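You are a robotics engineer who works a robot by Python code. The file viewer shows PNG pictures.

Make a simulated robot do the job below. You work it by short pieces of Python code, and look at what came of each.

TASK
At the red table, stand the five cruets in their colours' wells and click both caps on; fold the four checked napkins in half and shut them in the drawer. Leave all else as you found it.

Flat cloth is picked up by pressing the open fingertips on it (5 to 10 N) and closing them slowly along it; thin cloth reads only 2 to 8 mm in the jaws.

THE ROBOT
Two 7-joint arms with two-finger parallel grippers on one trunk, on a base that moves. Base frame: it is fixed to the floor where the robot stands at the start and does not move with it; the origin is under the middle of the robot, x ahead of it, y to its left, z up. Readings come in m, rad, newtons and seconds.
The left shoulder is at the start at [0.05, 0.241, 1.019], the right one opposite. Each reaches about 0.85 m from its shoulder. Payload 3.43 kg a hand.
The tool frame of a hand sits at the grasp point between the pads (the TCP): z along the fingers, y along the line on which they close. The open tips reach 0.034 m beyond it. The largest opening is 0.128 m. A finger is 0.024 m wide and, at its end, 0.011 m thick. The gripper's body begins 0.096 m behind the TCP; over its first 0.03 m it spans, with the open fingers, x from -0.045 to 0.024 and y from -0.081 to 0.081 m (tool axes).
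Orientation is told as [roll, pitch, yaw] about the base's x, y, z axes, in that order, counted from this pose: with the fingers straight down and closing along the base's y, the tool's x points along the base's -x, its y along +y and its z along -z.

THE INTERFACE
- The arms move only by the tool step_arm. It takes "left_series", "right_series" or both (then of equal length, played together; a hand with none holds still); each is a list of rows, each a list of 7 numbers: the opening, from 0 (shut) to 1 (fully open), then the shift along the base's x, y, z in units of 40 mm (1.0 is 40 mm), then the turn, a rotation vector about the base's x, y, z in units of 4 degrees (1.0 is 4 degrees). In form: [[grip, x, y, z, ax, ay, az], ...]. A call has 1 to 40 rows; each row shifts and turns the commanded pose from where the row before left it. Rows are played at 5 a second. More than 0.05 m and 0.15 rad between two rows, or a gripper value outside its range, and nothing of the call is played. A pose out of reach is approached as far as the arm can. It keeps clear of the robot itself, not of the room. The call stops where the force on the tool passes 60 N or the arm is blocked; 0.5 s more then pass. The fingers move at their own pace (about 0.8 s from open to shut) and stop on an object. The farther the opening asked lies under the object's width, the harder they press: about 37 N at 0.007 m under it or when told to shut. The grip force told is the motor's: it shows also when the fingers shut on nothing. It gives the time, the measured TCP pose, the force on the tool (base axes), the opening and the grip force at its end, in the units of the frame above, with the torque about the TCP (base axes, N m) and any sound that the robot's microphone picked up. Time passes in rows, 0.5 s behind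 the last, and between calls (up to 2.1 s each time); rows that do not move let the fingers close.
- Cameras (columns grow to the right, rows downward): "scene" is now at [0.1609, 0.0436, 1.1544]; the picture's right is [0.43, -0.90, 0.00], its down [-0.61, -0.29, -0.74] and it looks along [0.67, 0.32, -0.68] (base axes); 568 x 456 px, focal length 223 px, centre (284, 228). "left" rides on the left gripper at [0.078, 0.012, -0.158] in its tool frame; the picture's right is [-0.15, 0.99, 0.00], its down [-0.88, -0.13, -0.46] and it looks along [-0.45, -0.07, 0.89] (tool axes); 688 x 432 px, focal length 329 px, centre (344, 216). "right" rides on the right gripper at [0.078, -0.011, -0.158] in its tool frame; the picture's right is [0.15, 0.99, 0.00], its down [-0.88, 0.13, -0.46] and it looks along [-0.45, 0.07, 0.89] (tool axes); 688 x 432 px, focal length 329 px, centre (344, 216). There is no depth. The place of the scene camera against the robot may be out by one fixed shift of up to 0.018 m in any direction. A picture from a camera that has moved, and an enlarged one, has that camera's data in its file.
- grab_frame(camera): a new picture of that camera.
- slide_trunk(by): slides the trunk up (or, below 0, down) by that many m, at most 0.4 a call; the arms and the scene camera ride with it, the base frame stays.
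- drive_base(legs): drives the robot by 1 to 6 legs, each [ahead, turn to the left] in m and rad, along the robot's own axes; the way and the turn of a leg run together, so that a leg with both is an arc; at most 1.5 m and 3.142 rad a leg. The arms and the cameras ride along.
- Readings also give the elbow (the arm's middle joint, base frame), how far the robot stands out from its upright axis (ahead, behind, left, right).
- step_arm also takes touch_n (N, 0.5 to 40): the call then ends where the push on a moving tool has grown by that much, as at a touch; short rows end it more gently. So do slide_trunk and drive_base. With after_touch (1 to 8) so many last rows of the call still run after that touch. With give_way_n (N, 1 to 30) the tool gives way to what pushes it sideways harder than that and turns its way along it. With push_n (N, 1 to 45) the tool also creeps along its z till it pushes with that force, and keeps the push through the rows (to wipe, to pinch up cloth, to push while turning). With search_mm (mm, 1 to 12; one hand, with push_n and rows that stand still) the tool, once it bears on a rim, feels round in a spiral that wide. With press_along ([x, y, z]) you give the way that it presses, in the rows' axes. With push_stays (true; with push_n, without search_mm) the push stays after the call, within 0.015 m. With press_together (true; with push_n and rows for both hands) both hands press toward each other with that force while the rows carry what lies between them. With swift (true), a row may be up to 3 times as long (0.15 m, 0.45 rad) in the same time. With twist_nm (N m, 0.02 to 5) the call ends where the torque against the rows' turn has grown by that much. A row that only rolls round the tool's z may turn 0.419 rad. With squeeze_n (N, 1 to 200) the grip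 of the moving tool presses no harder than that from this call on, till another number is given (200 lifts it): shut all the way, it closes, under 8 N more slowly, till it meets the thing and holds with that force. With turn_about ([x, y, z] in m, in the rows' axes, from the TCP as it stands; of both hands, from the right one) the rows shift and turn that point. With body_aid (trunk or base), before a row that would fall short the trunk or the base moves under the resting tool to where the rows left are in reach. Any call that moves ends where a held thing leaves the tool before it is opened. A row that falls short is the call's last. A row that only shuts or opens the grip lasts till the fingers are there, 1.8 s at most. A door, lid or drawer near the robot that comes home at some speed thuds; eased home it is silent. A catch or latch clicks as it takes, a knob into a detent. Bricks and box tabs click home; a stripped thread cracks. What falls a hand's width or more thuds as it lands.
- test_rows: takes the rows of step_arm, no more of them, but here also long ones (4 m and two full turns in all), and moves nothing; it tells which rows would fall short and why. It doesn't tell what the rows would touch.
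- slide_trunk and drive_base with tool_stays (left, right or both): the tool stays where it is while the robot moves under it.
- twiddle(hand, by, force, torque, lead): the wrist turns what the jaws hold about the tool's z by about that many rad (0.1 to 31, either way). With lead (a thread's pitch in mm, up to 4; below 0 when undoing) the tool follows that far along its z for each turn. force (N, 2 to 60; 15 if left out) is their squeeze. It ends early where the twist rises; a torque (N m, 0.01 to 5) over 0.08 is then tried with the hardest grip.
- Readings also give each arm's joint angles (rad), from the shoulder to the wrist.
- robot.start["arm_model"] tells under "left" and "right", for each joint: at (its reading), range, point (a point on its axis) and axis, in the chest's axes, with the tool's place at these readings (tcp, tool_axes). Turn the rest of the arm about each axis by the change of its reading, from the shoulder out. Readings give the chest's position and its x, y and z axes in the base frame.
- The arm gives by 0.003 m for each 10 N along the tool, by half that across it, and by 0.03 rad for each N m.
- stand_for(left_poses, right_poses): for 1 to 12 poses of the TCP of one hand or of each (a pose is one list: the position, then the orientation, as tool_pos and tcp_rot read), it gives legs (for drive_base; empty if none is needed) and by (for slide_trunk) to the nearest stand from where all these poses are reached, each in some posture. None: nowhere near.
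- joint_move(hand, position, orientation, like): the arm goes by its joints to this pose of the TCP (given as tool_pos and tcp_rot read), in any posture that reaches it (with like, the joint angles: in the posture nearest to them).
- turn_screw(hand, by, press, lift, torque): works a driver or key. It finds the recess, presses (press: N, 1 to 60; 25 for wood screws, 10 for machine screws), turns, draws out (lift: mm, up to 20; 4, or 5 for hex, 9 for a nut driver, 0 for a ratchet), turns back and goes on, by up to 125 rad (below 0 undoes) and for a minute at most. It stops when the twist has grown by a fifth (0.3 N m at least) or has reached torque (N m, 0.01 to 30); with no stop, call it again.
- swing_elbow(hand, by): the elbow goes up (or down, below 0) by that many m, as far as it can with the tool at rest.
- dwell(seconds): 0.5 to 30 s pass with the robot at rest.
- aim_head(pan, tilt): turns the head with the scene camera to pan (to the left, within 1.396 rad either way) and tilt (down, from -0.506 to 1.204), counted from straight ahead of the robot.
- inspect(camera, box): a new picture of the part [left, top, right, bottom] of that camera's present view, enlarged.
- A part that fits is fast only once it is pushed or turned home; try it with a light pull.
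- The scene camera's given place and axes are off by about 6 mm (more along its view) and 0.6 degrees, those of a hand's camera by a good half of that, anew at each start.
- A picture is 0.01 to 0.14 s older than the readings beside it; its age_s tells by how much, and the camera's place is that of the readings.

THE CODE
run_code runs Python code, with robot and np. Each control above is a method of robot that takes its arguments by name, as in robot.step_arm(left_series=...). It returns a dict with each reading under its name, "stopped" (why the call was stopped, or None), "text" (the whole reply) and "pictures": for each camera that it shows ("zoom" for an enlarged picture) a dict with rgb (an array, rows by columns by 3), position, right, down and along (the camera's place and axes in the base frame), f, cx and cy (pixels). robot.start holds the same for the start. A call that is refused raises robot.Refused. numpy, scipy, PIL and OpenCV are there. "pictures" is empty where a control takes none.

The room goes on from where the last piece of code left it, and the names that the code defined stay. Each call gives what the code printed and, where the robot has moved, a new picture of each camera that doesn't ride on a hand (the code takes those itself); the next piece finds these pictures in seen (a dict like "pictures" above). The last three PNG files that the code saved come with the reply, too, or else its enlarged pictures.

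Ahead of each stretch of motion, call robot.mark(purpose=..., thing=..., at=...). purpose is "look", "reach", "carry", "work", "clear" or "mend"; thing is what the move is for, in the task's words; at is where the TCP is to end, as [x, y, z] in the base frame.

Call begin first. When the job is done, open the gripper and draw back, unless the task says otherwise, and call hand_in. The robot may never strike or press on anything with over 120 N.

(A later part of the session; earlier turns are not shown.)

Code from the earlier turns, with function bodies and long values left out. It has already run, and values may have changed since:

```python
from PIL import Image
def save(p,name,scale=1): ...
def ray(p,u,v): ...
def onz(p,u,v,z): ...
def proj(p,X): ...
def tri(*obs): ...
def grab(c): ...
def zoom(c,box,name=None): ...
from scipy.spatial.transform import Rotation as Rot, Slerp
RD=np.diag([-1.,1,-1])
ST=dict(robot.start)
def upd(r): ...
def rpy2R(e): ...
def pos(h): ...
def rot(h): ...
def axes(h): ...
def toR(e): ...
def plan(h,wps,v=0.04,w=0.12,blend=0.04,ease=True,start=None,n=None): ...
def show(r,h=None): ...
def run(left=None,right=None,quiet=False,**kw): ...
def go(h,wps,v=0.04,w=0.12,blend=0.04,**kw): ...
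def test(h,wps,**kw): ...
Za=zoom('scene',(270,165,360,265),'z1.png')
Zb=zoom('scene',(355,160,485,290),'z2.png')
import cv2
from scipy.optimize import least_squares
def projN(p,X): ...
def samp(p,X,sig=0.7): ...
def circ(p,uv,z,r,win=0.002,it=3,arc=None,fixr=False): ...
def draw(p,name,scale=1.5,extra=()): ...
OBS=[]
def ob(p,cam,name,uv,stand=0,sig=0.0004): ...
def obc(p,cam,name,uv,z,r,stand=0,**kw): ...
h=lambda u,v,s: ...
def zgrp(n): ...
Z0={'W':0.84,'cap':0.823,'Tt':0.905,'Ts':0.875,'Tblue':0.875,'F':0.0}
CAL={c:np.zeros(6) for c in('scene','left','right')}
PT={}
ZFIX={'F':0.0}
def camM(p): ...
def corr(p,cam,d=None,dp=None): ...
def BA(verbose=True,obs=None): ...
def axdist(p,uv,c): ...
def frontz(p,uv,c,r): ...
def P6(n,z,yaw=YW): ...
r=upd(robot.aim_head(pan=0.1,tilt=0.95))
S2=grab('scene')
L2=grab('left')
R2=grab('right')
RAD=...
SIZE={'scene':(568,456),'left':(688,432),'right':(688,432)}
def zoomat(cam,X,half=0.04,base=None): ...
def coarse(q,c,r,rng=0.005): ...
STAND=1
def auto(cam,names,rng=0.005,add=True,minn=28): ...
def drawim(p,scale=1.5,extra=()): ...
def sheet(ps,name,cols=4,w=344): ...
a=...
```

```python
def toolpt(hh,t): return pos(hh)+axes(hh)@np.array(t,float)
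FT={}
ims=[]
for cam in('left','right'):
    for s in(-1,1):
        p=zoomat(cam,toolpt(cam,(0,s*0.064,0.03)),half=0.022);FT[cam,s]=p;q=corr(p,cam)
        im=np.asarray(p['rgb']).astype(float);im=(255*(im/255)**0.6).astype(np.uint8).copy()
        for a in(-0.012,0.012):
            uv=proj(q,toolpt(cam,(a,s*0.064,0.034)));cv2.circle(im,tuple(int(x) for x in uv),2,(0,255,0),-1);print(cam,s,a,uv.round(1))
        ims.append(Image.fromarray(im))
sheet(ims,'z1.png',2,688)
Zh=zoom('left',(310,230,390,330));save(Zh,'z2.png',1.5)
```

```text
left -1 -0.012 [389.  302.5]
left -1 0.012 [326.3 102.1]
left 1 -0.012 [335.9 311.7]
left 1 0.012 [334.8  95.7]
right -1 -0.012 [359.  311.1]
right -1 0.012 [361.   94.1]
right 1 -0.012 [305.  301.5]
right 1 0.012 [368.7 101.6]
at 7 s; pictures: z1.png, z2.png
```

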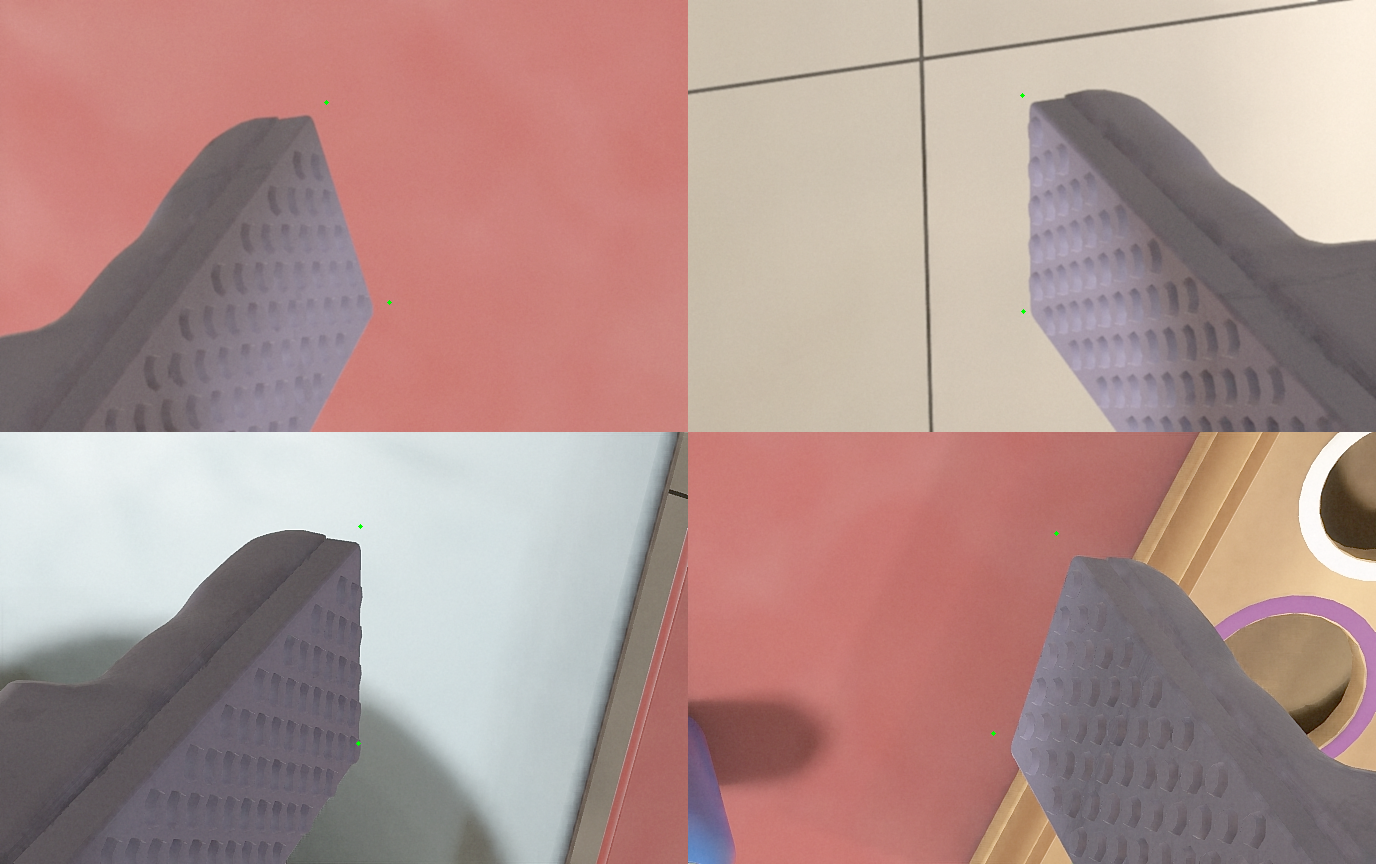

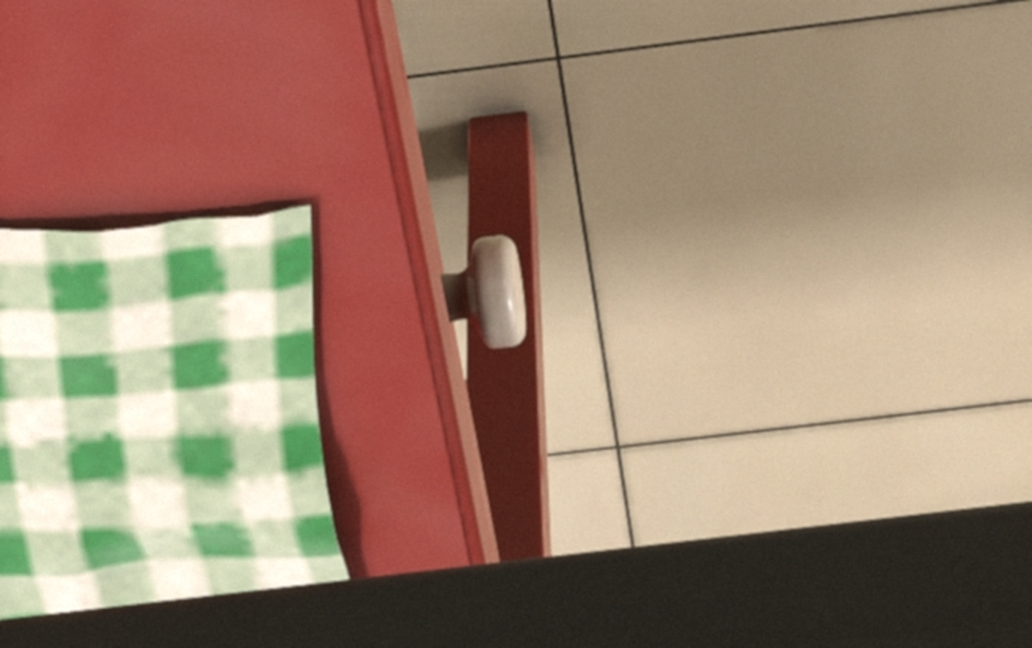

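```python
FOBS=[]
for cam,s,a,uv in [('left',-1,1,(312,115)),('left',-1,-1,(374,310)),('left',1,1,(343,102)),('left',1,-1,(343,314)),('right',-1,1,(360,111)),('right',-1,-1,(359,325)),('right',1,1,(385,125)),('right',1,-1,(323,320))]:
    FOBS.append(dict(cam=cam,p=FT[cam,s],s=s,a=a,uv=uv,o=pos(cam),A=axes(cam)))
def BA(verbose=True,obs=None):
    obs=OBS if obs is None else obs
    names=sorted({o['name'] for o in obs});grps=sorted({zgrp(n) for n in names});cams=['scene','left','right']
    key=lambda o:(o['cam'],o['stand'])+tuple(np.round(o['p']['position'],3))+tuple(np.round(o['p']['along'],2))
    for o in obs: o['key']=key(o)
    poses=sorted({o['key'] for o in obs});stands=sorted({o['stand'] for o in obs});cur=stands[-1]
    x0=[];ix={}
    def add(k,v): ix[k]=slice(len(x0),len(x0)+len(v));x0.extend(v)
    for c in cams: add(('c',c),list(CAL[c]))
    for g in grps: add(('z',g),[Z0.get(g,0.85)])
    for n in names:
        o=[o for o in obs if o['name']==n][0];add(('p',n),list(onz(o['p'],*o['uv'],Z0.get(zgrp(n),0.85))[:2]))
    for k in poses: add(('q',k),[0]*6)
    for s in stands[:-1]: add(('s',s),[0]*3)
    add('f',[0.012,0.064,0.033,0])
    lite=lambda p:{a:p[a] for a in('position','right','down','along','f','cx','cy')}
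    def err(q,p,X,uv):
        d=X-q['position'];z=d@q['along']
        return np.array([d@q['right']-z*(uv[0]-p['cx'])/p['f'],d@q['down']-z*(uv[1]-p['cy'])/p['f']])
    def res(x,full=False):
        out=[];cache={};E=[]
        for o in obs:
            k=o['key']
            if k not in cache: cache[k]=corr(lite(o['p']),o['cam'],x[ix['c',o['cam']]],x[ix['q',k]])
            X=np.r_[x[ix['p',o['name']]],x[ix['z',zgrp(o['name'])]]]
            if o['stand']!=cur:
                s=x[ix['s',o['stand']]];X=X+np.array([s[0]-s[2]*(X[1]),s[1]+s[2]*(X[0]-0.55),0])
            e=err(cache[k],o['p'],X,o['uv']);out+=list(e/o['sig']);E.append(e)
        fg=x[ix['f']]
        for o in FOBS:
            k=('f',o['cam'])
            if k not in cache: cache[k]=corr(lite(o['p']),o['cam'],x[ix['c',o['cam']]])
            out+=list(err(cache[k],o['p'],o['o']+o['A']@np.array([fg[3]+o['a']*fg[0],o['s']*fg[1],fg[2]]),o['uv'])/0.0004)
        out+=list((fg-np.array([.012,.064,.0335,0]))/np.array([.001,.0007,.001,.0005]))
        for c in cams: out+=list(x[ix['c',c]]/(np.array([.008]*3+[.007]*3) if c=='scene' else np.array([.0025]*3+[.0045]*3)))
        for k in poses: out+=list(x[ix['q',k]]/(np.array([.0005]*3+[.0012]*3)))
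        for s in stands[:-1]: out+=list(x[ix['s',s]]/np.array([.003,.003,.005]))
        for g in grps: out.append((x[ix['z',g]][0]-ZFIX.get(g,Z0.get(g,0.85)))/(0.0007 if g in ZFIX else 0.05))
        return E if full else np.array(out)
    f=least_squares(res,x0,loss='soft_l1',f_scale=2.5,x_scale=0.001,max_nfev=12);x=f.x
    C=np.sqrt(np.diag(np.linalg.pinv(f.jac.T@f.jac)))
    for c in cams: CAL[c]=x[ix['c',c]].copy()
    for g in grps: Z0[g]=x[ix['z',g]][0]
    for n in names: PT[n]=np.r_[x[ix['p',n]],x[ix['z',zgrp(n)]]]
    if verbose:
        for c in cams: print(c,(CAL[c]*1000).round(1),'+-',(C[ix['c',c]]*1000).round(1))
        for s in stands[:-1]: print('stand',s,(x[ix['s',s]]*1000).round(1))
        print('finger',x[ix['f']].round(4))
        for n in names:
            if not n.startswith('F'): print(n,PT[n].round(4),'+-',(np.r_[C[ix['p',n]],C[ix['z',zgrp(n)]]]*1000).round(1))
        E=res(x,True);print('rms',np.sqrt(np.mean(np.square(E))).round(5),[(o['cam'],o['name'],(e*1000).round(1).tolist()) for o,e in zip(obs,E) if np.linalg.norm(e)>2*o['sig']])
BA()
Qa=corr(Za,'scene');Qb=corr(Zb,'scene')
print('table z',frontz(Qa,h(100,542,2),PT['Tgreen'],0.0207),frontz(Qb,h(565,405,2),PT['Twhite'],0.0167),frontz(Qb,h(243,263,2),PT['Tblue'],0.0143),frontz(Qb,h(247,807,2),PT['cap1'],0.0135))
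```

```text
scene [-2.6 -5.4 -6.7 -8.1  0.6  6.3] +- [1.5 1.6 1.7 2.6 2.7 1.6]
left [-1.7 -3.5  0.   3.6 -3.6  5.2] +- [0.6 1.  1.5 2.7 2.5 1.7]
right [-1.7 -3.3 -1.6 -4.7 -0.6 -3. ] +- [0.5 1.  1.5 2.7 2.1 1.5]
stand 0 [0.8 0.4 0.1]
finger [0.0118 0.0649 0.0333 0.0013]
Tblack [0.5072 0.3527 0.8757] +- [1.1 0.7 1.6]
Tblue [0.7361 0.0399 0.8803] +- [1.4 0.8 1.8]
Tgreen [0.5152 0.2706 0.9093] +- [1.1 0.8 1.5]
Tpurple [ 0.5132 -0.1109  0.9093] +- [1.1 0.7 1.5]
Twhite [ 0.6988 -0.0792  0.8757] +- [1.3 0.8 1.6]
Wblack [0.514  0.1444 0.8443] +- [1.1 0.7 1.5]
Wblue [0.4631 0.1356 0.8443] +- [1.1 0.8 1.5]
Wgreen [0.6886 0.1744 0.8443] +- [1.3 0.8 1.5]
Wpurple [0.6258 0.1636 0.8443] +- [1.2 0.7 1.5]
Wwhite [0.567  0.1534 0.8443] +- [1.2 0.7 1.5]
cap1 [ 0.4752 -0.0038  0.8283] +- [1.2 0.7 1.6]
cap2 [0.5969 0.0252 0.8283] +- [1.2 0.8 1.6]
rms 0.00017 []
table z 0.8047 0.8041 0.805 0.8022
at 7 s; pictures: none, as the robot has not moved
```

```python
ZT=0.8043;YW=0.172;DN=(0,0,YW)
def at(n,z,d=(0,0)): return np.array([PT[n][0]+d[0],PT[n][1]+d[1],z])
def both(lw,rw,v=0.04,w=0.12,blend=0.04,dry=False,**kw):
    n=max(len(plan('left',lw,v,w,blend)),len(plan('right',rw,v,w,blend)))
    L=plan('left',lw,v,w,blend,n=n);R=plan('right',rw,v,w,blend,n=n)
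    t=robot.test_rows(left_series=L,right_series=R)
    if dry or 'every row is in reach' not in t['text']: print(t['text']);return None
    return run(L,R,**kw)
def go(h,wps,v=0.04,w=0.12,blend=0.04,force=False,**kw):
    rows=plan(h,wps,v,w,blend);t=robot.test_rows(**{h+'_series':rows})
    if 'every row is in reach' not in t['text']:
        print(t['text'])
        if not force: return None
    return run(**{h:rows},**kw)
g=0.068/0.128
robot.mark(purpose='reach',thing='green cruet (left hand) and purple cruet (right hand)',at=list(at('Tgreen',0.883)))
r=both([(at('Tgreen',0.995),DN,g),(at('Tgreen',0.883),DN,g)],[(at('Tpurple',1.0),DN,g),(at('Tpurple',0.883),DN,g)],v=0.035)
a=auto('left',['Tgreen','Tblack'],rng=0.003)+auto('right',['Tpurple','cap1'],rng=0.002)
sheet([grab('left'),grab('right')],'z1.png',2,688);sheet(a,'z2.png')
print(ST['left_elbow'],ST['right_elbow'],ST['chest position'])
```

```text
left pos [0.5152, 0.27, 0.8825] rot [0.002, 0.0, 0.178] F [0.3, 1.3, 0.8] M [-0.28, 0.06, 0.12] open 0.0675 gf 0.0
right pos [0.5127, -0.1107, 0.8826] rot [0.004, 0.0, 0.171] F [-0.2, -0.1, 0.5] M [0.18, 0.0, -0.07] open 0.0679 gf 0.0
  > left joints allow a turn about the tool's z of: [4.014, -1.92]
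  > right joints allow a turn about the tool's z of: [4.712, -1.222]
left Tgreen d(mm) [2.  1.4] r 0.0050 72 
left Tblack d(mm) [2.  1.6] r 0.0019 72 
right Tpurple d(mm) [ 0.9 -0.7] r 0.0050 72 
right cap1 d(mm) [ 1.7 -0.6] r 0.0096 39 
[0.351, 0.463, 1.28] [0.487, -0.398, 1.205] [0.1504, 0.013, 1.1487]
at 10 s; pictures: scene, z1.png, z2.png
```

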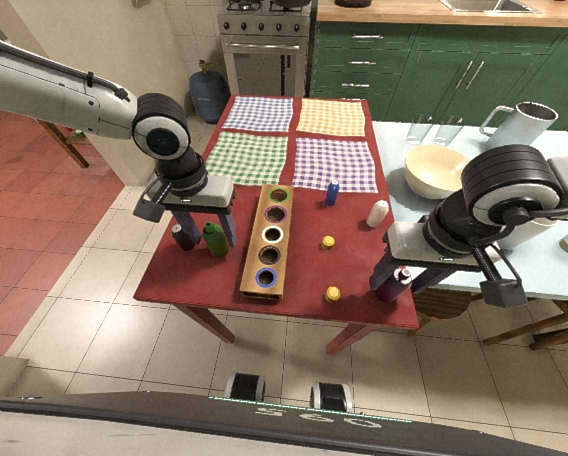

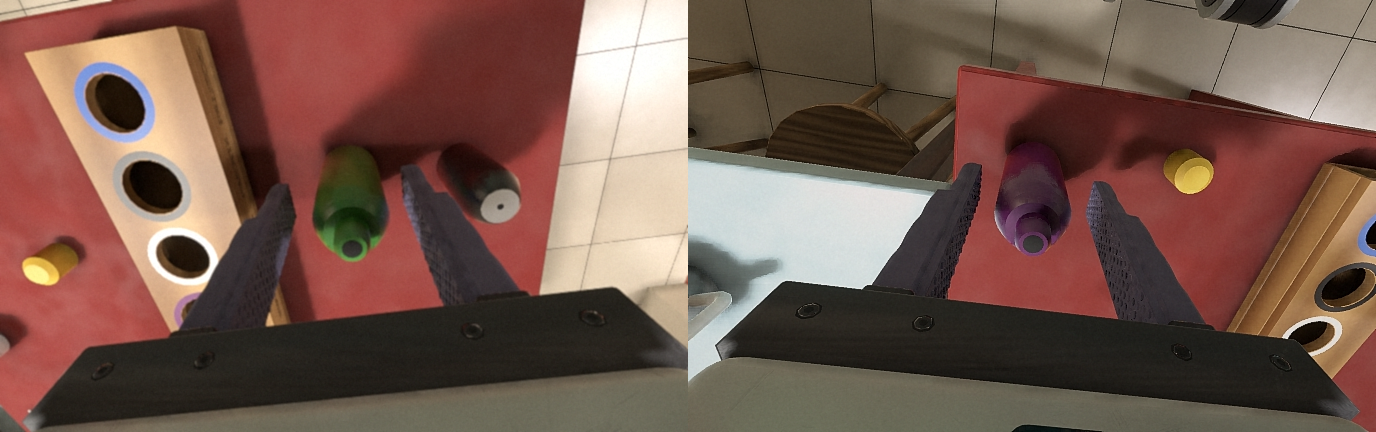

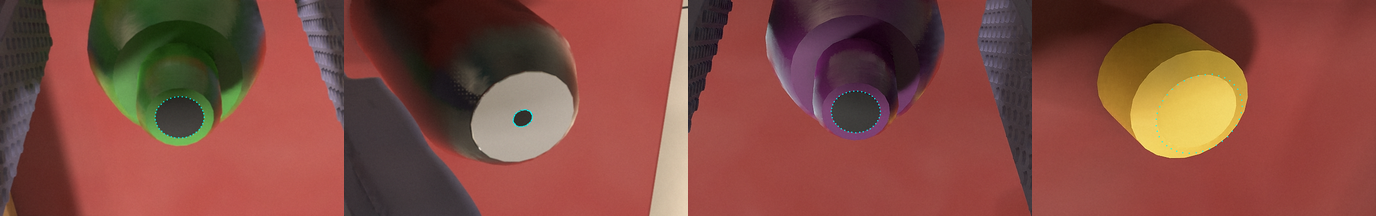

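```python
OBS.pop()
a=auto('left',['Wblue','Wblack','Wwhite'],rng=0.003)+auto('right',['Wblack'],rng=0.003)
BA()
print(PT['Tgreen']-pos('left'),PT['Tpurple']-pos('right'))
```

```text
left Wblue d(mm) [1.7 1.1] r 0.0219 72 
left Wblack d(mm) [1.8 1.1] r 0.0243 72 
left Wwhite d(mm) [1.8 1.2] r 0.0244 64 
right Wblack d(mm) [ 1.4 -2.5] r 0.0241 55 
scene [-2.9 -6.2 -8.6 -8.3  0.9  6.8] +- [1.4 1.4 1.7 2.4 2.6 1.5]
left [-1.4 -3.2  0.2  3.5 -4.   5.5] +- [0.5 0.8 1.5 2.4 2.  1.5]
right [-2.1 -3.  -2.6 -5.1  0.1 -2.3] +- [0.5 0.8 1.5 2.2 1.8 1.3]
stand 0 [0.1 0.3 0.8]
finger [0.0118 0.0653 0.0337 0.0006]
Tblack [0.5089 0.3541 0.8758] +- [0.9 0.5 1.5]
Tblue [0.7391 0.0397 0.8798] +- [1.1 0.6 1.7]
Tgreen [0.517  0.2718 0.9094] +- [0.9 0.5 1.5]
Tpurple [ 0.5144 -0.1117  0.9094] +- [0.9 0.5 1.5]
Twhite [ 0.701  -0.0801  0.8758] +- [1.  0.6 1.5]
Wblack [0.5159 0.145  0.8437] +- [0.9 0.5 1.4]
Wblue [0.4646 0.1362 0.8437] +- [0.9 0.5 1.4]
Wgreen [0.6914 0.1751 0.8437] +- [1.  0.5 1.4]
Wpurple [0.6283 0.1643 0.8437] +- [0.9 0.5 1.4]
Wwhite [0.5691 0.1541 0.8437] +- [0.9 0.5 1.4]
cap1 [ 0.4766 -0.004   0.8274] +- [0.9 0.5 1.5]
cap2 [0.5989 0.0251 0.8274] +- [0.9 0.5 1.5]
rms 8e-05 []
[0.00179374 0.00184037 0.02689699] [ 0.00171068 -0.00095468  0.02679699]
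at 10 s; pictures: 097_zoom.png, 098_zoom.png, 100_zoom.png
```

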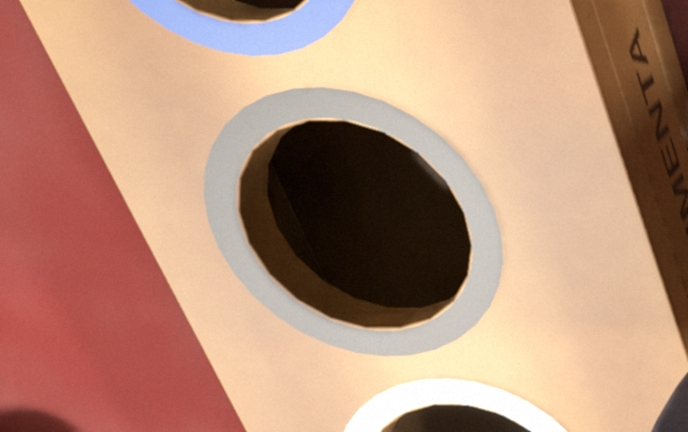

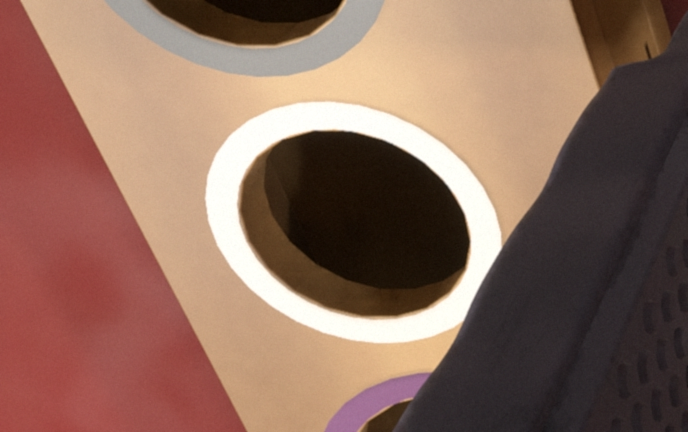

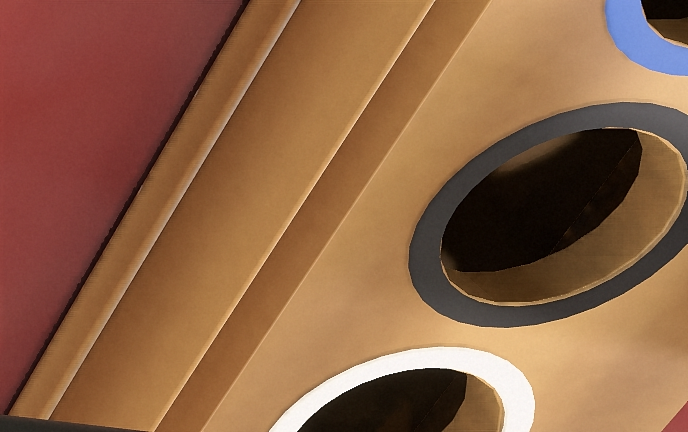

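```python
def hold(h,g,n=1): return [[g,0,0,0,0,0,0] for _ in range(n)]
def meas(cam,X,r,rng=0.003,half=None,keep=None):
    p=zoomat(cam,X,half=half or max(0.022,r*1.5));q=corr(p,cam);c=coarse(q,X,r,rng);o=circ(q,proj(q,c),X[2],r,win=0.0012)
    if keep is not None: keep.append(q)
    print('meas',cam,o['c'].round(4),'r %.4f'%o['r'],o['n']);return o['c']
def intool(hh,X): return axes(hh).T@(np.array(X)-pos(hh))
r=run(hold('left',0.0),hold('right',0.0),squeeze_n=20)
k=[]
INH={}
for hh,n in(('left','Tgreen'),('right','Tpurple')):
    c=meas(hh,PT[n],RAD[n],keep=k);INH[hh]=intool(hh,c);print(INH[hh].round(4))
sheet(k,'z1.png')
```

```text
left pos [0.515, 0.271, 0.8835] rot [0.003, 0.0, 0.169] F [-0.1, 0.2, 0.8] M [-0.01, -0.06, 0.01] open 0.0421 gf 17.7
right pos [0.5127, -0.1108, 0.8827] rot [0.002, 0.0, 0.171] F [0.0, -0.7, 0.5] M [0.27, 0.01, -0.07] open 0.0423 gf 17.2
  > left joints allow a turn about the tool's z of: [4.014, -1.92]
  > right joints allow a turn about the tool's z of: [4.712, -1.222]
meas left [0.5177 0.2713 0.9094] r 0.0050 72
[-0.0027 -0.0001 -0.0259]
meas right [ 0.5146 -0.1103  0.9094] r 0.0050 72
[-0.0019  0.0002 -0.0267]
at 12 s; pictures: scene, z1.png
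```

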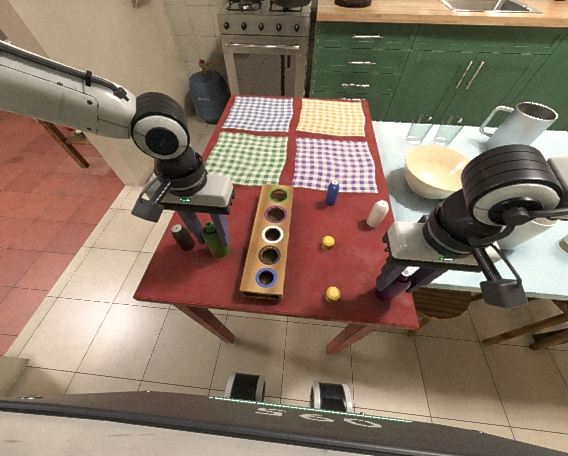

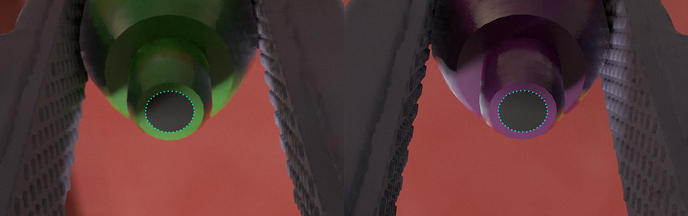

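```python
RDN=rpy2R(DN).as_matrix()@RD
def tcp_for(hh,xy,z,R=RDN):
    o=R@np.array([INH[hh][0],INH[hh][1],0]);return np.array([xy[0]-o[0],xy[1]-o[1],z])
tg=tcp_for('left',PT['Wgreen'],0.931)
robot.mark(purpose='carry',thing='green cruet to the green well',at=list(tcp_for('left',PT['Wgreen'],0.891)))
p=pos('left')
r=go('left',[((p[0],p[1],0.955),DN),((tg[0],tg[1],0.955),DN),(tg,DN)],v=0.03,blend=0.025)
def align(hh,top,well,ztop_rel):
    k=[]
    X=toolpt(hh,INH[hh]);c=meas(hh,X,RAD[top],keep=k);print('in hand',intool(hh,c).round(4),'was',INH[hh].round(4))
    w=meas(hh,PT[well],RAD[well],keep=k,half=0.04);print('well - top',((w-c)[:2]*1000).round(1),'well - map',((w-PT[well])[:2]*1000).round(1))
    sheet(k,'z1.png',2,688);return (w-c)[:2]
d=align('left','Tgreen','Wgreen',0)
```

```text
left hand would fall short: row 6, 7, 8, 9, 10 (row 6: joint 1, 2 at its end (1 is at the shoulder); short by 0.029 m and 0.0 rad; another posture of the arm reaches the last pose; with body_aid the robot looks for a place from which the rows are in reach)
meas left [0.5177 0.2713 0.9094] r 0.0050 72
in hand [-0.0027 -0.0001 -0.0259] was [-0.0027 -0.0001 -0.0259]
meas left [0.6885 0.1737 0.8437] r 0.0288 30
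well - top [170.8 -97.5] well - map [-2.9 -1.3]
at 12 s; pictures: scene, z1.png
```

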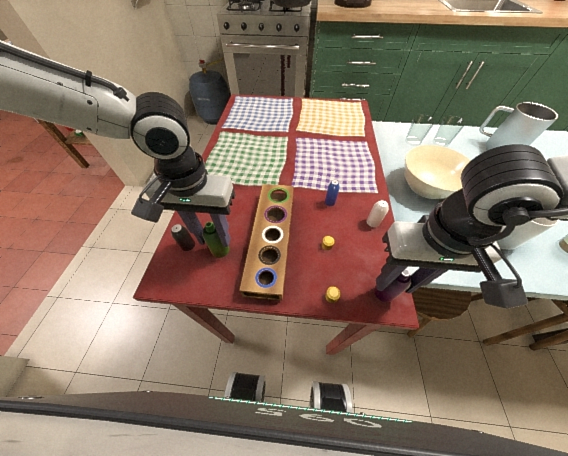

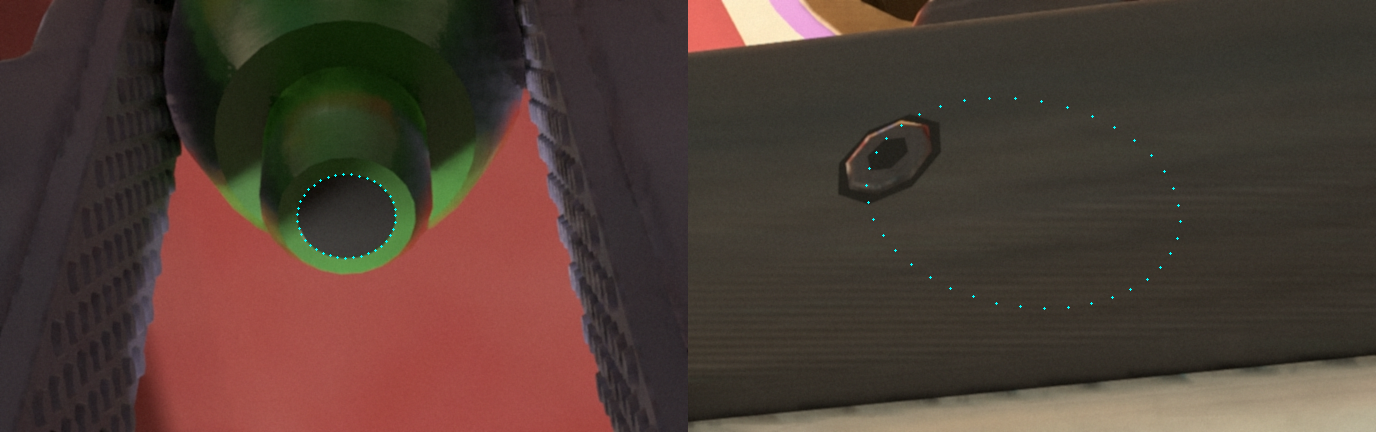

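```python
AM=robot.start['arm_model']
def chest(): return np.array(ST['chest position']),np.array(ST['chest axes']).T
def fk(hh,q,C=None):
    m=AM[hh];R=np.eye(3);t=np.zeros(3);J=[];pts=[]
    for i in range(7):
        a=np.array(m['axis'][i]);a=a/np.linalg.norm(a);p=np.array(m['point'][i])
        J.append((R@a,R@p+t));pts.append(R@p+t)
        Ri=Rot.from_rotvec(a*(q[i]-m['at'][i])).as_matrix();t=t+R@(p-Ri@p);R=R@Ri
    P=R@np.array(m['tcp'])+t;A=R@np.array(m['tool_axes']).T
    c,M=C or chest()
    Jm=np.array([np.r_[M@np.cross(a,P-p),M@a] for a,p in J]).T
    return c+M@P,M@A,np.array([c+M@p for p in pts]),Jm
def ik(hh,P,A,q0,C=None,it=60):
    rg=np.array(AM[hh]['range']);q=np.array(q0,float)
    for _ in range(it):
        p,a,pts,J=fk(hh,q,C);e=np.r_[P-p,0.3*Rot.from_matrix(A@a.T).as_rotvec()];J=J.copy();J[3:]*=0.3
        if np.linalg.norm(e)<3e-4: return q,True,pts
        dq=J.T@np.linalg.solve(J@J.T+1e-3*np.eye(6),e);m=np.abs(dq).max()
        q=np.clip(q+dq*min(1,0.4/m),rg[:,0]+0.01,rg[:,1]-0.01)
    return q,False,pts
def sols(hh,P,A,C=None,n=40,seed=0):
    rg=np.array(AM[hh]['range']);rs=np.random.RandomState(seed);out=[]
    for _ in range(n):
        q,ok,pts=ik(hh,np.array(P),A,rg[:,0]+rs.rand(7)*(rg[:,1]-rg[:,0]),C)
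        if ok: out.append((q,pts[3],np.minimum(q-rg[:,0],rg[:,1]-q).min()))
    return sorted(out,key=lambda s:s[0][0])
ql=ST['left_joint angles'];print(ql,fk('left',ql)[0],pos('left'),ST['right_joint angles'])
for nm,P in(('now',pos('left')),('well',tg)):
    print(nm)
    for q,e,m in sols('left',P,RDN): print(q.round(2),e.round(3),round(m,2))
```

```text
[-0.988, 2.527, 0.747, 2.018, 1.855, -0.988, 1.112] [0.51465301 0.27050529 0.88307519] [0.515  0.271  0.8835] [1.873, 0.857, -2.019, 2.278, -1.56, 1.278, -1.761]
now
[-1.14  2.42  0.95  2.02  1.73 -1.15  1.15] [0.346 0.489 1.239] 0.01
[-0.95  2.56  0.7   2.02  1.89 -0.94  1.1 ] [0.351 0.457 1.29 ] 0.01
[-0.95  2.56  0.7   2.02  1.89 -0.94  1.1 ] [0.351 0.457 1.29 ] 0.01
[ 0.9   0.68 -0.85  2.02 -1.96  2.   -2.08] [0.327 0.474 1.002] 0.01
[ 0.9   0.68 -0.85  2.02  1.19 -2.    1.06] [0.327 0.474 1.002] 0.01
[ 0.9   0.68 -0.85  2.02 -1.96  2.   -2.08] [0.327 0.474 1.002] 0.01
[ 0.9   0.68 -0.85  2.02  1.19 -2.    1.06] [0.327 0.474 1.002] 0.01
[ 0.9   0.68 -0.85  2.02  1.19 -2.    1.06] [0.327 0.474 1.002] 0.01
[ 0.9   0.68 -0.85  2.02  1.19 -2.    1.06] [0.327 0.474 1.002] 0.01
[ 0.9   0.68 -0.85  2.02  1.19 -2.    1.06] [0.327 0.474 1.002] 0.01
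[ 0.96  0.71 -0.93  2.02 -1.91  1.94 -2.05] [0.328 0.483 1.018] 0.07
[ 0.98  0.73 -0.96  2.02 -1.89  1.91 -2.05] [0.329 0.487 1.024] 0.09
[ 1.51  0.84 -1.6   2.02  1.5  -1.52  1.17] [0.337 0.513 1.135] 0.48
[ 1.87  0.78 -2.03  2.02 -1.48  1.26 -1.97] [0.343 0.501 1.208] 0.5
[ 2.07  0.68 -2.29  2.02 -1.36  1.08 -2.  ] [0.348 0.479 1.258] 0.28
well
[ 1.22  0.06 -0.82  1.12 -2.27  2.   -2.39] [0.448 0.315 1.054] 0.01
[ 1.22  0.06 -0.82  1.12  0.87 -2.    0.76] [0.448 0.316 1.054] 0.01
[ 1.28  0.12 -0.96  1.12  1.03 -1.93  0.81] [0.45  0.331 1.072] 0.08
[ 1.29  0.12 -0.98  1.12 -2.09  1.92 -2.33] [0.45  0.332 1.074] 0.09
[ 1.3   0.13 -0.99  1.12  1.06 -1.91  0.82] [0.45  0.334 1.076] 0.1
[ 1.44  0.19 -1.26  1.12 -1.82  1.77 -2.26] [0.452 0.352 1.114] 0.24
[ 1.45  0.19 -1.28  1.12 -1.8   1.75 -2.26] [0.452 0.353 1.117] 0.25
[ 1.57  0.22 -1.5   1.12  1.54 -1.63  0.9 ] [0.452 0.359 1.149] 0.37
[ 1.62  0.22 -1.59  1.12 -1.52  1.58 -2.24] [0.451 0.359 1.163] 0.43
[ 1.84  0.17 -2.    1.12  1.98 -1.36  0.85] [0.447 0.345 1.222] 0.57
[ 1.96  0.09 -2.25  1.12 -0.9   1.23 -2.38] [0.442 0.322 1.255] 0.31
at 12 s; pictures: none, as the robot has not moved
```

```python
def simj(hh,q0,q1,n=11,pr=True):
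    T=[]
    for t in np.linspace(0,1,n):
        p,a,pts,_=fk(hh,np.array(q0)*(1-t)+np.array(q1)*t);tilt=np.degrees(np.arccos(np.clip(-a[2,2],-1,1)));T.append((p,tilt))
        if pr: print(round(t,1),p.round(3),'tilt',round(tilt),'elbow',pts[3].round(2))
    return T
qa,ok,_=ik('left',np.array([0.50,0.32,0.99]),RDN,ql);print(qa.round(2),ok)
qb,ok,_=ik('left',np.array([tg[0],tg[1],0.97]),RDN,[1.62,0.22,-1.59,1.12,1.62,-1.58,0.9]);print(qb.round(2),ok)
simj('left',qa,qb)
```

```text
[-0.71  2.32  0.77  2.03  2.04 -1.27  0.9 ] True
[ 1.68  0.21 -1.56  1.1   1.65 -1.64  0.89] True
0.0 [0.5  0.32 0.99] tilt 0 elbow [0.27 0.5  1.31]
0.1 [0.506 0.421 1.017] tilt 6 elbow [0.2  0.53 1.29]
0.2 [0.491 0.495 1.014] tilt 12 elbow [0.15 0.55 1.25]
0.3 [0.48  0.531 0.983] tilt 19 elbow [0.12 0.57 1.19]
0.4 [0.489 0.524 0.938] tilt 27 elbow [0.13 0.57 1.12]
0.5 [0.521 0.48  0.898] tilt 34 elbow [0.17 0.56 1.07]
0.6 [0.565 0.409 0.877] tilt 38 elbow [0.23 0.54 1.04]
0.7 [0.606 0.329 0.879] tilt 37 elbow [0.3  0.51 1.04]
0.8 [0.639 0.256 0.897] tilt 31 elbow [0.37 0.47 1.06]
0.9 [0.664 0.203 0.926] tilt 18 elbow [0.42 0.42 1.12]
1.0 [0.689 0.175 0.97 ] tilt 0 elbow [0.45 0.36 1.18]
at 12 s; pictures: none, as the robot has not moved
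```

```python
def family(hh,P,A,q0,steps=25,d=0.12):
    rg=np.array(AM[hh]['range']);q,ok,_=ik(hh,np.array(P),A,q0);out=[]
    if not ok: return out
    out.append(q)
    for s in(1,-1):
        qq=q.copy();prev=None
        for _ in range(steps):
            J=fk(hh,qq)[3];n=np.linalg.svd(J)[2][-1]
            if prev is None: n=n*s*np.sign(n[0])
            elif n@prev<0: n=-n
            prev=n;q2=qq+d*n
            if (q2<rg[:,0]+0.02).any() or (q2>rg[:,1]-0.02).any(): break
            qq,ok,_=ik(hh,np.array(P),A,q2,it=6)
            if not ok: break
            out.append(qq.copy())
    return out
for A_ in [(0.48,0.36,1.0),(0.46,0.40,1.0),(0.44,0.44,1.0),(0.42,0.48,1.0)]:
    FA=family('left',A_,RDN,qa,d=0.25)
    for B_ in [A_,(0.52,0.34,1.0)]:
        FB=family('left',B_,RDN,[1.5,0.9,-1.6,2,1.5,-1.5,1.1],d=0.35)
        best=[]
        for a in FA:
            for b in FB:
                T=simj('left',a,b,5,False);best.append((max(t for p,t in T),min(p[2] for p,t in T),a,b))
        best.sort(key=lambda s:s[0]);t,z,a,b=best[0];print(A_,B_,'tilt',round(t),'zmin',round(z,3),a.round(2),b.round(2))
```

```text
(0.48, 0.36, 1.0) (0.48, 0.36, 1.0) tilt 9 zmin 0.974 [-1.03  2.03  1.24  2.06  1.85 -1.6   0.91] [ 1.32  1.05 -0.96  2.06  1.64 -1.97  0.98]
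(0.48, 0.36, 1.0) (0.52, 0.34, 1.0) tilt 14 zmin 0.964 [-1.03  2.03  1.24  2.06  1.85 -1.6   0.91] [ 1.53  0.96 -1.23  1.93  1.66 -1.87  0.97]
(0.46, 0.4, 1.0) (0.46, 0.4, 1.0) tilt 6 zmin 0.981 [-1.13  1.88  1.37  2.07  1.79 -1.7   0.81] [ 1.3   1.21 -0.95  2.07  1.67 -1.94  0.85]
(0.46, 0.4, 1.0) (0.52, 0.34, 1.0) tilt 15 zmin 0.964 [-0.67  1.97  0.82  2.07  1.89 -1.52  0.76] [ 1.53  0.96 -1.23  1.93  1.66 -1.87  0.97]
(0.44, 0.44, 1.0) (0.44, 0.44, 1.0) tilt 3 zmin 0.988 [-1.06  1.76  1.32  2.07  1.77 -1.74  0.68] [ 1.06  1.3  -0.69  2.07  1.64 -1.98  0.72]
(0.44, 0.44, 1.0) (0.52, 0.34, 1.0) tilt 14 zmin 0.96 [-0.58  1.82  0.77  2.07  1.84 -1.62  0.66] [ 1.53  0.96 -1.23  1.93  1.66 -1.87  0.97]
(0.42, 0.48, 1.0) (0.42, 0.48, 1.0) tilt 1 zmin 0.995 [-0.99  1.64  1.27  2.04  1.73 -1.79  0.55] [ 0.8   1.42 -0.43  2.04  1.65 -1.95  0.57]
(0.42, 0.48, 1.0) (0.52, 0.34, 1.0) tilt 14 zmin 0.96 [-0.17  1.74  0.36  2.04  1.81 -1.66  0.52] [ 1.53  0.96 -1.23  1.93  1.66 -1.87  0.97]
at 12 s; pictures: none, as the robot has not moved
```

```python
robot.mark(purpose='carry',thing='green cruet to the green well',at=list(tcp_for('left',PT['Wgreen'],0.891)))
p=pos('left')
r=go('left',[((p[0],p[1],0.975),DN),((0.475,0.37,1.02),DN)],v=0.035,blend=0.03)
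ql=ST['left_joint angles'];print(ql,ST['left_elbow'])
for B_ in [pos('left'),(0.50,0.35,1.02),(0.52,0.33,1.02)]:
    best=[]
    for b in family('left',B_,RDN,[1.5,0.9,-1.6,2,1.5,-1.5,1.1],d=0.25):
        T=simj('left',ql,b,7,False);best.append((max(t for p,t in T),min(p[2] for p,t in T),b))
    best.sort(key=lambda s:s[0])
    for t,z,b in best[:4]: print(np.round(B_,3),'tilt',round(t),'zmin',round(z,3),b.round(2))
```

```text
left pos [0.4753, 0.3695, 1.0196] rot [-0.003, -0.002, 0.175] F [0.6, 0.9, -1.3] M [-0.09, 0.06, -0.13] open 0.0421 gf 17.7
  > left joints allow a turn about the tool's z of: [3.84, -2.443]
[-0.59, 2.135, 0.75, 2.044, 2.019, -1.431, 0.798] [0.222, 0.529, 1.288]
[0.475 0.37  1.02 ] tilt 12 zmin 0.993 [ 1.47  1.1  -1.08  2.04  1.72 -1.95  0.95]
[0.475 0.37  1.02 ] tilt 14 zmin 0.993 [ 1.62  1.13 -1.26  2.04  1.76 -1.87  0.94]
[0.475 0.37  1.02 ] tilt 15 zmin 0.992 [ 1.77  1.15 -1.44  2.04  1.79 -1.81  0.93]
[0.475 0.37  1.02 ] tilt 17 zmin 0.99 [ 1.93  1.15 -1.62  2.04  1.83 -1.74  0.91]
[0.5  0.35 1.02] tilt 14 zmin 0.986 [ 1.48  0.99 -1.09  1.97  1.68 -1.96  0.98]
[0.5  0.35 1.02] tilt 16 zmin 0.986 [ 1.62  1.03 -1.27  1.97  1.73 -1.87  0.97]
[0.5  0.35 1.02] tilt 18 zmin 0.986 [ 1.77  1.04 -1.45  1.97  1.78 -1.8   0.96]
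[0.5  0.35 1.02] tilt 20 zmin 0.985 [ 1.91  1.04 -1.63  1.97  1.82 -1.72  0.94]
[0.52 0.33 1.02] tilt 17 zmin 0.979 [ 1.48  0.9  -1.1   1.91  1.65 -1.96  1.01]
[0.52 0.33 1.02] tilt 18 zmin 0.98 [ 1.62  0.93 -1.28  1.91  1.71 -1.87  1.  ]
[0.52 0.33 1.02] tilt 20 zmin 0.981 [ 1.76  0.95 -1.45  1.91  1.77 -1.79  0.99]
[0.52 0.33 1.02] tilt 22 zmin 0.981 [ 1.9   0.95 -1.63  1.91  1.82 -1.7   0.97]
at 14 s; pictures: scene
```

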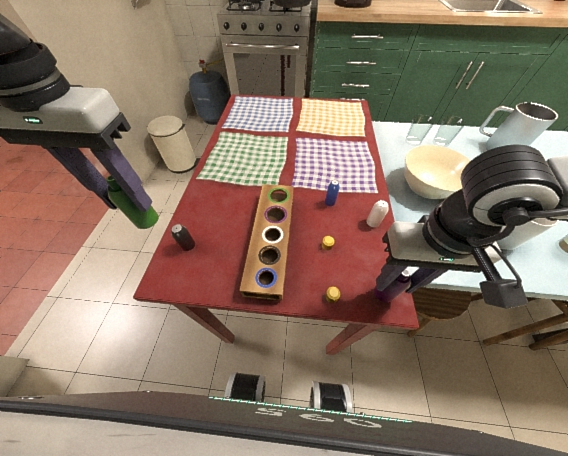

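```python
r=upd(robot.joint_move(hand='left',position=[0.495,0.355,1.02],orientation=list(DN),like=[1.55,1.02,-1.18,1.98,1.70,-1.91,0.97]));show(r,'left');print(ST['left_joint angles'],ST['left_elbow'])
r=go('left',[((tg[0],tg[1],0.965),DN),(tg,DN)],v=0.035,blend=0.025)
if r: d=align('left','Tgreen','Wgreen',0);print(ST['left_joint angles'],ST['chest position'])
```

```text
Traceback (most recent call last):
  File "code24", line 2, in <module>
    r=upd(robot.joint_move(hand='left',position=[0.495,0.355,1.02],orientation=list(DN),like=[1.55,1.02,-1.18,1.98,1.70,-1.91,0.97]));show(r,'left');print(ST['left_joint angles'],ST['left_elbow'])
          ~~~~~~~~~~~~~~~~^^^^^^^^^^^^^^^^^^^^^^^^^^^^^^^^^^^^^^^^^^^^^^^^^^^^^^^^^^^^^^^^^^^^^^^^^^^^^^^^^^^^^^^^^^^^^^^^^^^^^^^^^^
Refused: it found no way there; nothing moved
at 14 s; pictures: scene
```

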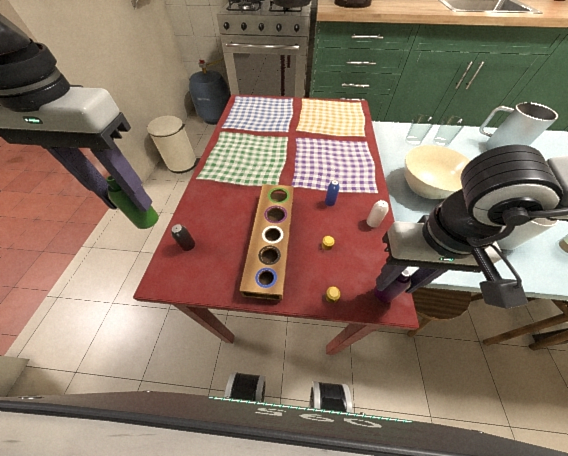

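```python
b,ok,_=ik('left',np.array([0.495,0.355,1.02]),RDN,[1.55,1.02,-1.18,1.98,1.70,-1.91,0.97]);print(b.round(2))
T=simj('left',ql,b)
def dev(T):
    a,b=T[0][0],T[-1][0];u=b-a;L=max(u@u,1e-9)
    return max(np.linalg.norm(p-a-np.clip((p-a)@u/L,0,1)*u) for p,t in T)
print(dev(T))
for B_ in [pos('left'),(0.46,0.40,1.02),(0.44,0.45,1.02)]:
    for b in family('left',B_,RDN,[1.5,0.9,-1.6,2,1.5,-1.5,1.1],d=0.3):
        T=simj('left',ql,b,9,False);print(np.round(B_,3),'dev',round(dev(T),3),'tilt',round(max(t for p,t in T)),'zmin',round(min(p[2] for p,t in T),3),b.round(2))
```

```text
[ 1.55  1.03 -1.18  1.99  1.71 -1.91  0.97]
0.0 [0.475 0.369 1.019] tilt 0 elbow [0.22 0.53 1.29]
0.1 [0.459 0.419 1.03 ] tilt 2 elbow [0.18 0.54 1.28]
0.2 [0.441 0.452 1.031] tilt 3 elbow [0.14 0.55 1.26]
0.3 [0.427 0.469 1.024] tilt 6 elbow [0.12 0.56 1.23]
0.4 [0.421 0.471 1.011] tilt 9 elbow [0.11 0.56 1.19]
0.5 [0.424 0.46  0.999] tilt 12 elbow [0.12 0.57 1.16]
0.6 [0.435 0.441 0.99 ] tilt 14 elbow [0.14 0.57 1.13]
0.7 [0.45  0.417 0.988] tilt 15 elbow [0.17 0.57 1.12]
0.8 [0.466 0.392 0.992] tilt 12 elbow [0.21 0.56 1.11]
0.9 [0.482 0.37  1.003] tilt 8 elbow [0.25 0.56 1.13]
1.0 [0.495 0.355 1.02 ] tilt 0 elbow [0.28 0.54 1.15]
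0.11493005736461477
[0.475 0.37  1.02 ] dev 0.114 tilt 15 zmin 0.993 [ 1.77  1.15 -1.44  2.04  1.79 -1.81  0.93]
[0.475 0.37  1.02 ] dev 0.112 tilt 17 zmin 0.99 [ 1.96  1.15 -1.66  2.04  1.83 -1.73  0.91]
[0.475 0.37  1.02 ] dev 0.108 tilt 20 zmin 0.988 [ 2.14  1.13 -1.88  2.04  1.88 -1.65  0.88]
[0.475 0.37  1.02 ] dev 0.102 tilt 23 zmin 0.986 [ 2.32  1.1  -2.09  2.04  1.93 -1.57  0.85]
[0.475 0.37  1.02 ] dev 0.098 tilt 27 zmin 0.984 [ 2.49  1.04 -2.3   2.04  1.99 -1.48  0.82]
[0.475 0.37  1.02 ] dev 0.091 tilt 31 zmin 0.984 [ 2.63  0.95 -2.5   2.04  2.07 -1.37  0.76]
[0.475 0.37  1.02 ] dev 0.115 tilt 13 zmin 0.993 [ 1.59  1.13 -1.23  2.04  1.75 -1.89  0.94]
[0.475 0.37  1.02 ] dev 0.117 tilt 11 zmin 0.993 [ 1.41  1.09 -1.01  2.04  1.7  -1.98  0.96]
[0.46 0.4  1.02] dev 0.089 tilt 12 zmin 0.997 [ 1.78  1.25 -1.44  2.05  1.79 -1.83  0.83]
[0.46 0.4  1.02] dev 0.089 tilt 14 zmin 0.994 [ 1.97  1.25 -1.66  2.05  1.82 -1.77  0.82]
[0.46 0.4  1.02] dev 0.087 tilt 17 zmin 0.992 [ 2.16  1.24 -1.88  2.05  1.85 -1.71  0.8 ]
[0.46 0.4  1.02] dev 0.083 tilt 19 zmin 0.988 [ 2.34  1.21 -2.1   2.05  1.89 -1.64  0.78]
[0.46 0.4  1.02] dev 0.075 tilt 23 zmin 0.985 [ 2.52  1.16 -2.31  2.05  1.94 -1.56  0.75]
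[0.46 0.4  1.02] dev 0.069 tilt 26 zmin 0.982 [ 2.68  1.08 -2.52  2.05  2.   -1.46  0.71]
[0.46 0.4  1.02] dev 0.089 tilt 10 zmin 0.998 [ 1.59  1.23 -1.22  2.05  1.75 -1.89  0.85]
[0.46 0.4  1.02] dev 0.089 tilt 9 zmin 1.0 [ 1.4   1.2  -1.    2.05  1.71 -1.96  0.86]
[0.44 0.45 1.02] dev 0.059 tilt 8 zmin 1.003 [ 1.78  1.39 -1.43  2.02  1.76 -1.86  0.67]
[0.44 0.45 1.02] dev 0.059 tilt 10 zmin 1.0 [ 1.98  1.39 -1.65  2.02  1.78 -1.82  0.66]
[0.44 0.45 1.02] dev 0.058 tilt 12 zmin 0.996 [ 2.17  1.38 -1.87  2.02  1.8  -1.78  0.65]
[0.44 0.45 1.02] dev 0.058 tilt 14 zmin 0.992 [ 2.37  1.36 -2.09  2.02  1.83 -1.74  0.64]
[0.44 0.45 1.02] dev 0.055 tilt 17 zmin 0.989 [ 2.56  1.33 -2.31  2.02  1.86 -1.69  0.62]
[0.44 0.45 1.02] dev 0.048 tilt 20 zmin 0.983 [ 2.74  1.28 -2.53  2.03  1.9  -1.62  0.6 ]
[0.44 0.45 1.02] dev 0.058 tilt 7 zmin 1.006 [ 1.58  1.38 -1.21  2.02  1.74 -1.9   0.67]
[0.44 0.45 1.02] dev 0.056 tilt 6 zmin 1.009 [ 1.38  1.36 -0.99  2.02  1.71 -1.94  0.68]
at 14 s; pictures: none, as the robot has not moved
```

```python
done=False
for B_,lk in [((0.475,0.37,1.02),[1.96,1.15,-1.66,2.04,1.83,-1.73,0.91]),((0.475,0.37,1.02),[2.14,1.13,-1.88,2.04,1.88,-1.65,0.88]),((0.46,0.40,1.02),[2.16,1.24,-1.88,2.05,1.85,-1.71,0.8]),((0.46,0.40,1.02),[2.34,1.21,-2.1,2.05,1.89,-1.64,0.78]),((0.44,0.45,1.02),[2.17,1.38,-1.87,2.02,1.8,-1.78,0.65])]:
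    try:
        r=upd(robot.joint_move(hand='left',position=list(B_),orientation=list(DN),like=lk));done=True;break
    except robot.Refused as e: print(B_,e)
if done: show(r,'left');print(ST['left_joint angles'],ST['left_elbow'])
```

```text
(0.475, 0.37, 1.02) it found no way there; nothing moved
(0.475, 0.37, 1.02) it found no way there; nothing moved
(0.46, 0.4, 1.02) it found no way there; nothing moved
(0.46, 0.4, 1.02) it found no way there; nothing moved
(0.44, 0.45, 1.02) it found no way there; nothing moved
at 14 s; pictures: scene
```

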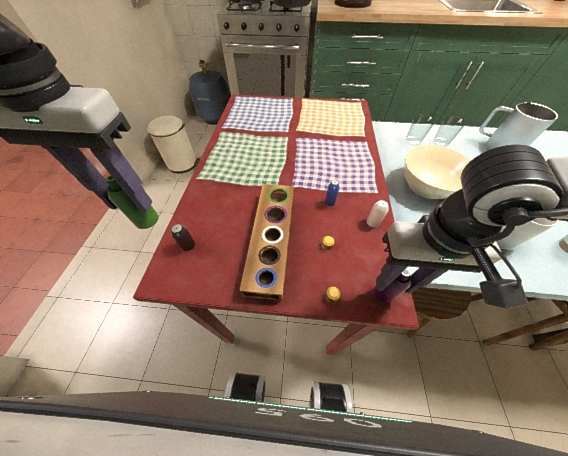

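```python
import itertools,time
t0=time.time()
for via in [[(0.42,0.48,1.0)],[(0.40,0.55,1.0)],[(0.40,0.55,0.93)],[(0.36,0.60,0.95)],[(0.36,0.62,1.05)],[(0.33,0.52,0.95)],[(0.30,0.65,0.95)],[(0.45,0.60,0.95)],[(0.33,0.55,1.1)],[(0.62,0.36,1.0)],[(0.66,0.42,1.0)]]:
    rows=plan('left',[(v,DN) for v in via]+[((tg[0],tg[1],0.97),DN)],v=0.04,blend=0.03)
    t=robot.test_rows(left_series=rows);print(via,len(rows),t['text'][:170])
print(time.time()-t0, t.keys())
```

```text
[(0.42, 0.48, 1.0)] 15 left hand would fall short: row 11, 12, 13, 14, 15 (row 11: joint 1, 2 at its end (1 is at the shoulder); short by 0.007 m and 0.0 rad; another posture of the arm reaches
[(0.4, 0.55, 1.0)] 18 left hand would fall short: row 14, 15, 16, 17, 18 (row 14: joint 1, 2 at its end (1 is at the shoulder); short by 0.004 m and 0.0 rad; another posture of the arm reaches
[(0.4, 0.55, 0.93)] 19 left hand would fall short: row 15, 16, 17, 18, 19 (row 15: joint 1, 2 at its end (1 is at the shoulder); short by 0.01 m and 0.0 rad; another posture of the arm reaches 
[(0.36, 0.6, 0.95)] 21 left hand would fall short: row 18, 19, 20, 21 (row 18: joint 1, 2 at its end (1 is at the shoulder); short by 0.041 m and 0.0 rad; another posture of the arm reaches the
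[(0.36, 0.62, 1.05)] 22 left hand would fall short: row 19, 20, 21, 22 (row 19: joint 1, 2 at its end (1 is at the shoulder); short by 0.041 m and 0.0 rad; another posture of the arm reaches the
[(0.33, 0.52, 0.95)] 19 left hand would fall short: row 16, 17, 18, 19 (row 16: joint 1, 2 at its end (1 is at the shoulder); short by 0.04 m and 0.0 rad; another posture of the arm reaches the 
[(0.3, 0.65, 0.95)] 25 every row is in reach
[(0.45, 0.6, 0.95)] 20 left hand would fall short: row 16, 17, 18, 19, 20 (row 16: joint 1, 2 at its end (1 is at the shoulder); short by 0.015 m and 0.0 rad; another posture of the arm reaches
[(0.33, 0.55, 1.1)] 21 left hand would fall short: row 17, 18, 19, 20, 21 (row 17: joint 1, 2 at its end (1 is at the shoulder); short by 0.004 m and 0.0 rad; another posture of the arm reaches
[(0.62, 0.36, 1.0)] 11 left hand would fall short: row 7, 8, 9, 10, 11 (row 7: joint 1, 2 at its end (1 is at the shoulder); short by 0.035 m and 0.0 rad; another posture of the arm reaches the
[(0.66, 0.42, 1.0)] 13 left hand would fall short: row 7, 8, 9, 10, 11, 12, 13 (row 7: joint 1, 2 at its end (1 is at the shoulder); short by 0.01 m and 0.0 rad; another posture of the arm reac
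1.7761080265045166 dict_keys(['stopped', 'text', 'left hand would fall short', 'pictures'])
at 14 s; pictures: scene
```

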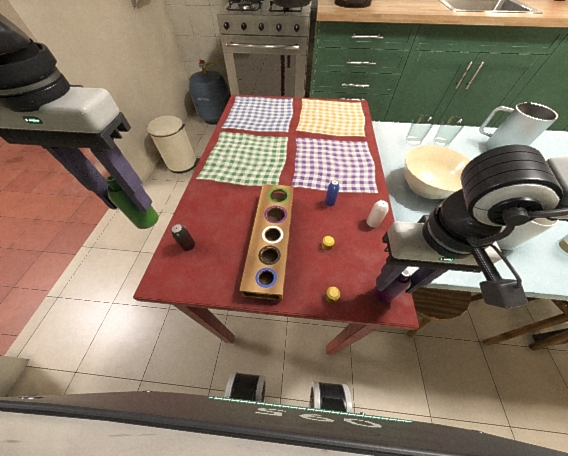

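```python
good=[]
for x in (0.22,0.26,0.30,0.34,0.38):
    line=''
    for y in (0.46,0.50,0.54,0.58,0.62,0.66):
        s=''
        for z in (0.88,0.95,1.02):
            rows=plan('left',[((x,y,z),DN),((tg[0],tg[1],0.97),DN)],v=0.04,blend=0.03)
            t=robot.test_rows(left_series=rows);ok='every row is in reach' in t['text'];s+='O' if ok else '.'
            if ok: good.append((len(rows),x,y,z))
        line+=s+' '
    print(x,line)
print(sorted(good)[:10])
```

```text
0.22 ... O.. O.O O.. O.. OO. 
0.26 O.. O.. O.. O.. OO. OO. 
0.3 ... ... O.. O.. OO. OO. 
0.34 ... ... ... O.. O.. O.. 
0.38 ... ... ... ... O.. O.. 
[(21, 0.26, 0.46, 0.88), (22, 0.26, 0.5, 0.88), (22, 0.3, 0.54, 0.88), (22, 0.34, 0.58, 0.88), (23, 0.26, 0.54, 0.88), (23, 0.3, 0.58, 0.88), (23, 0.38, 0.62, 0.88), (24, 0.22, 0.5, 0.88), (24, 0.22, 0.54, 1.02), (24, 0.3, 0.62, 0.95)]
at 14 s; pictures: scene
```

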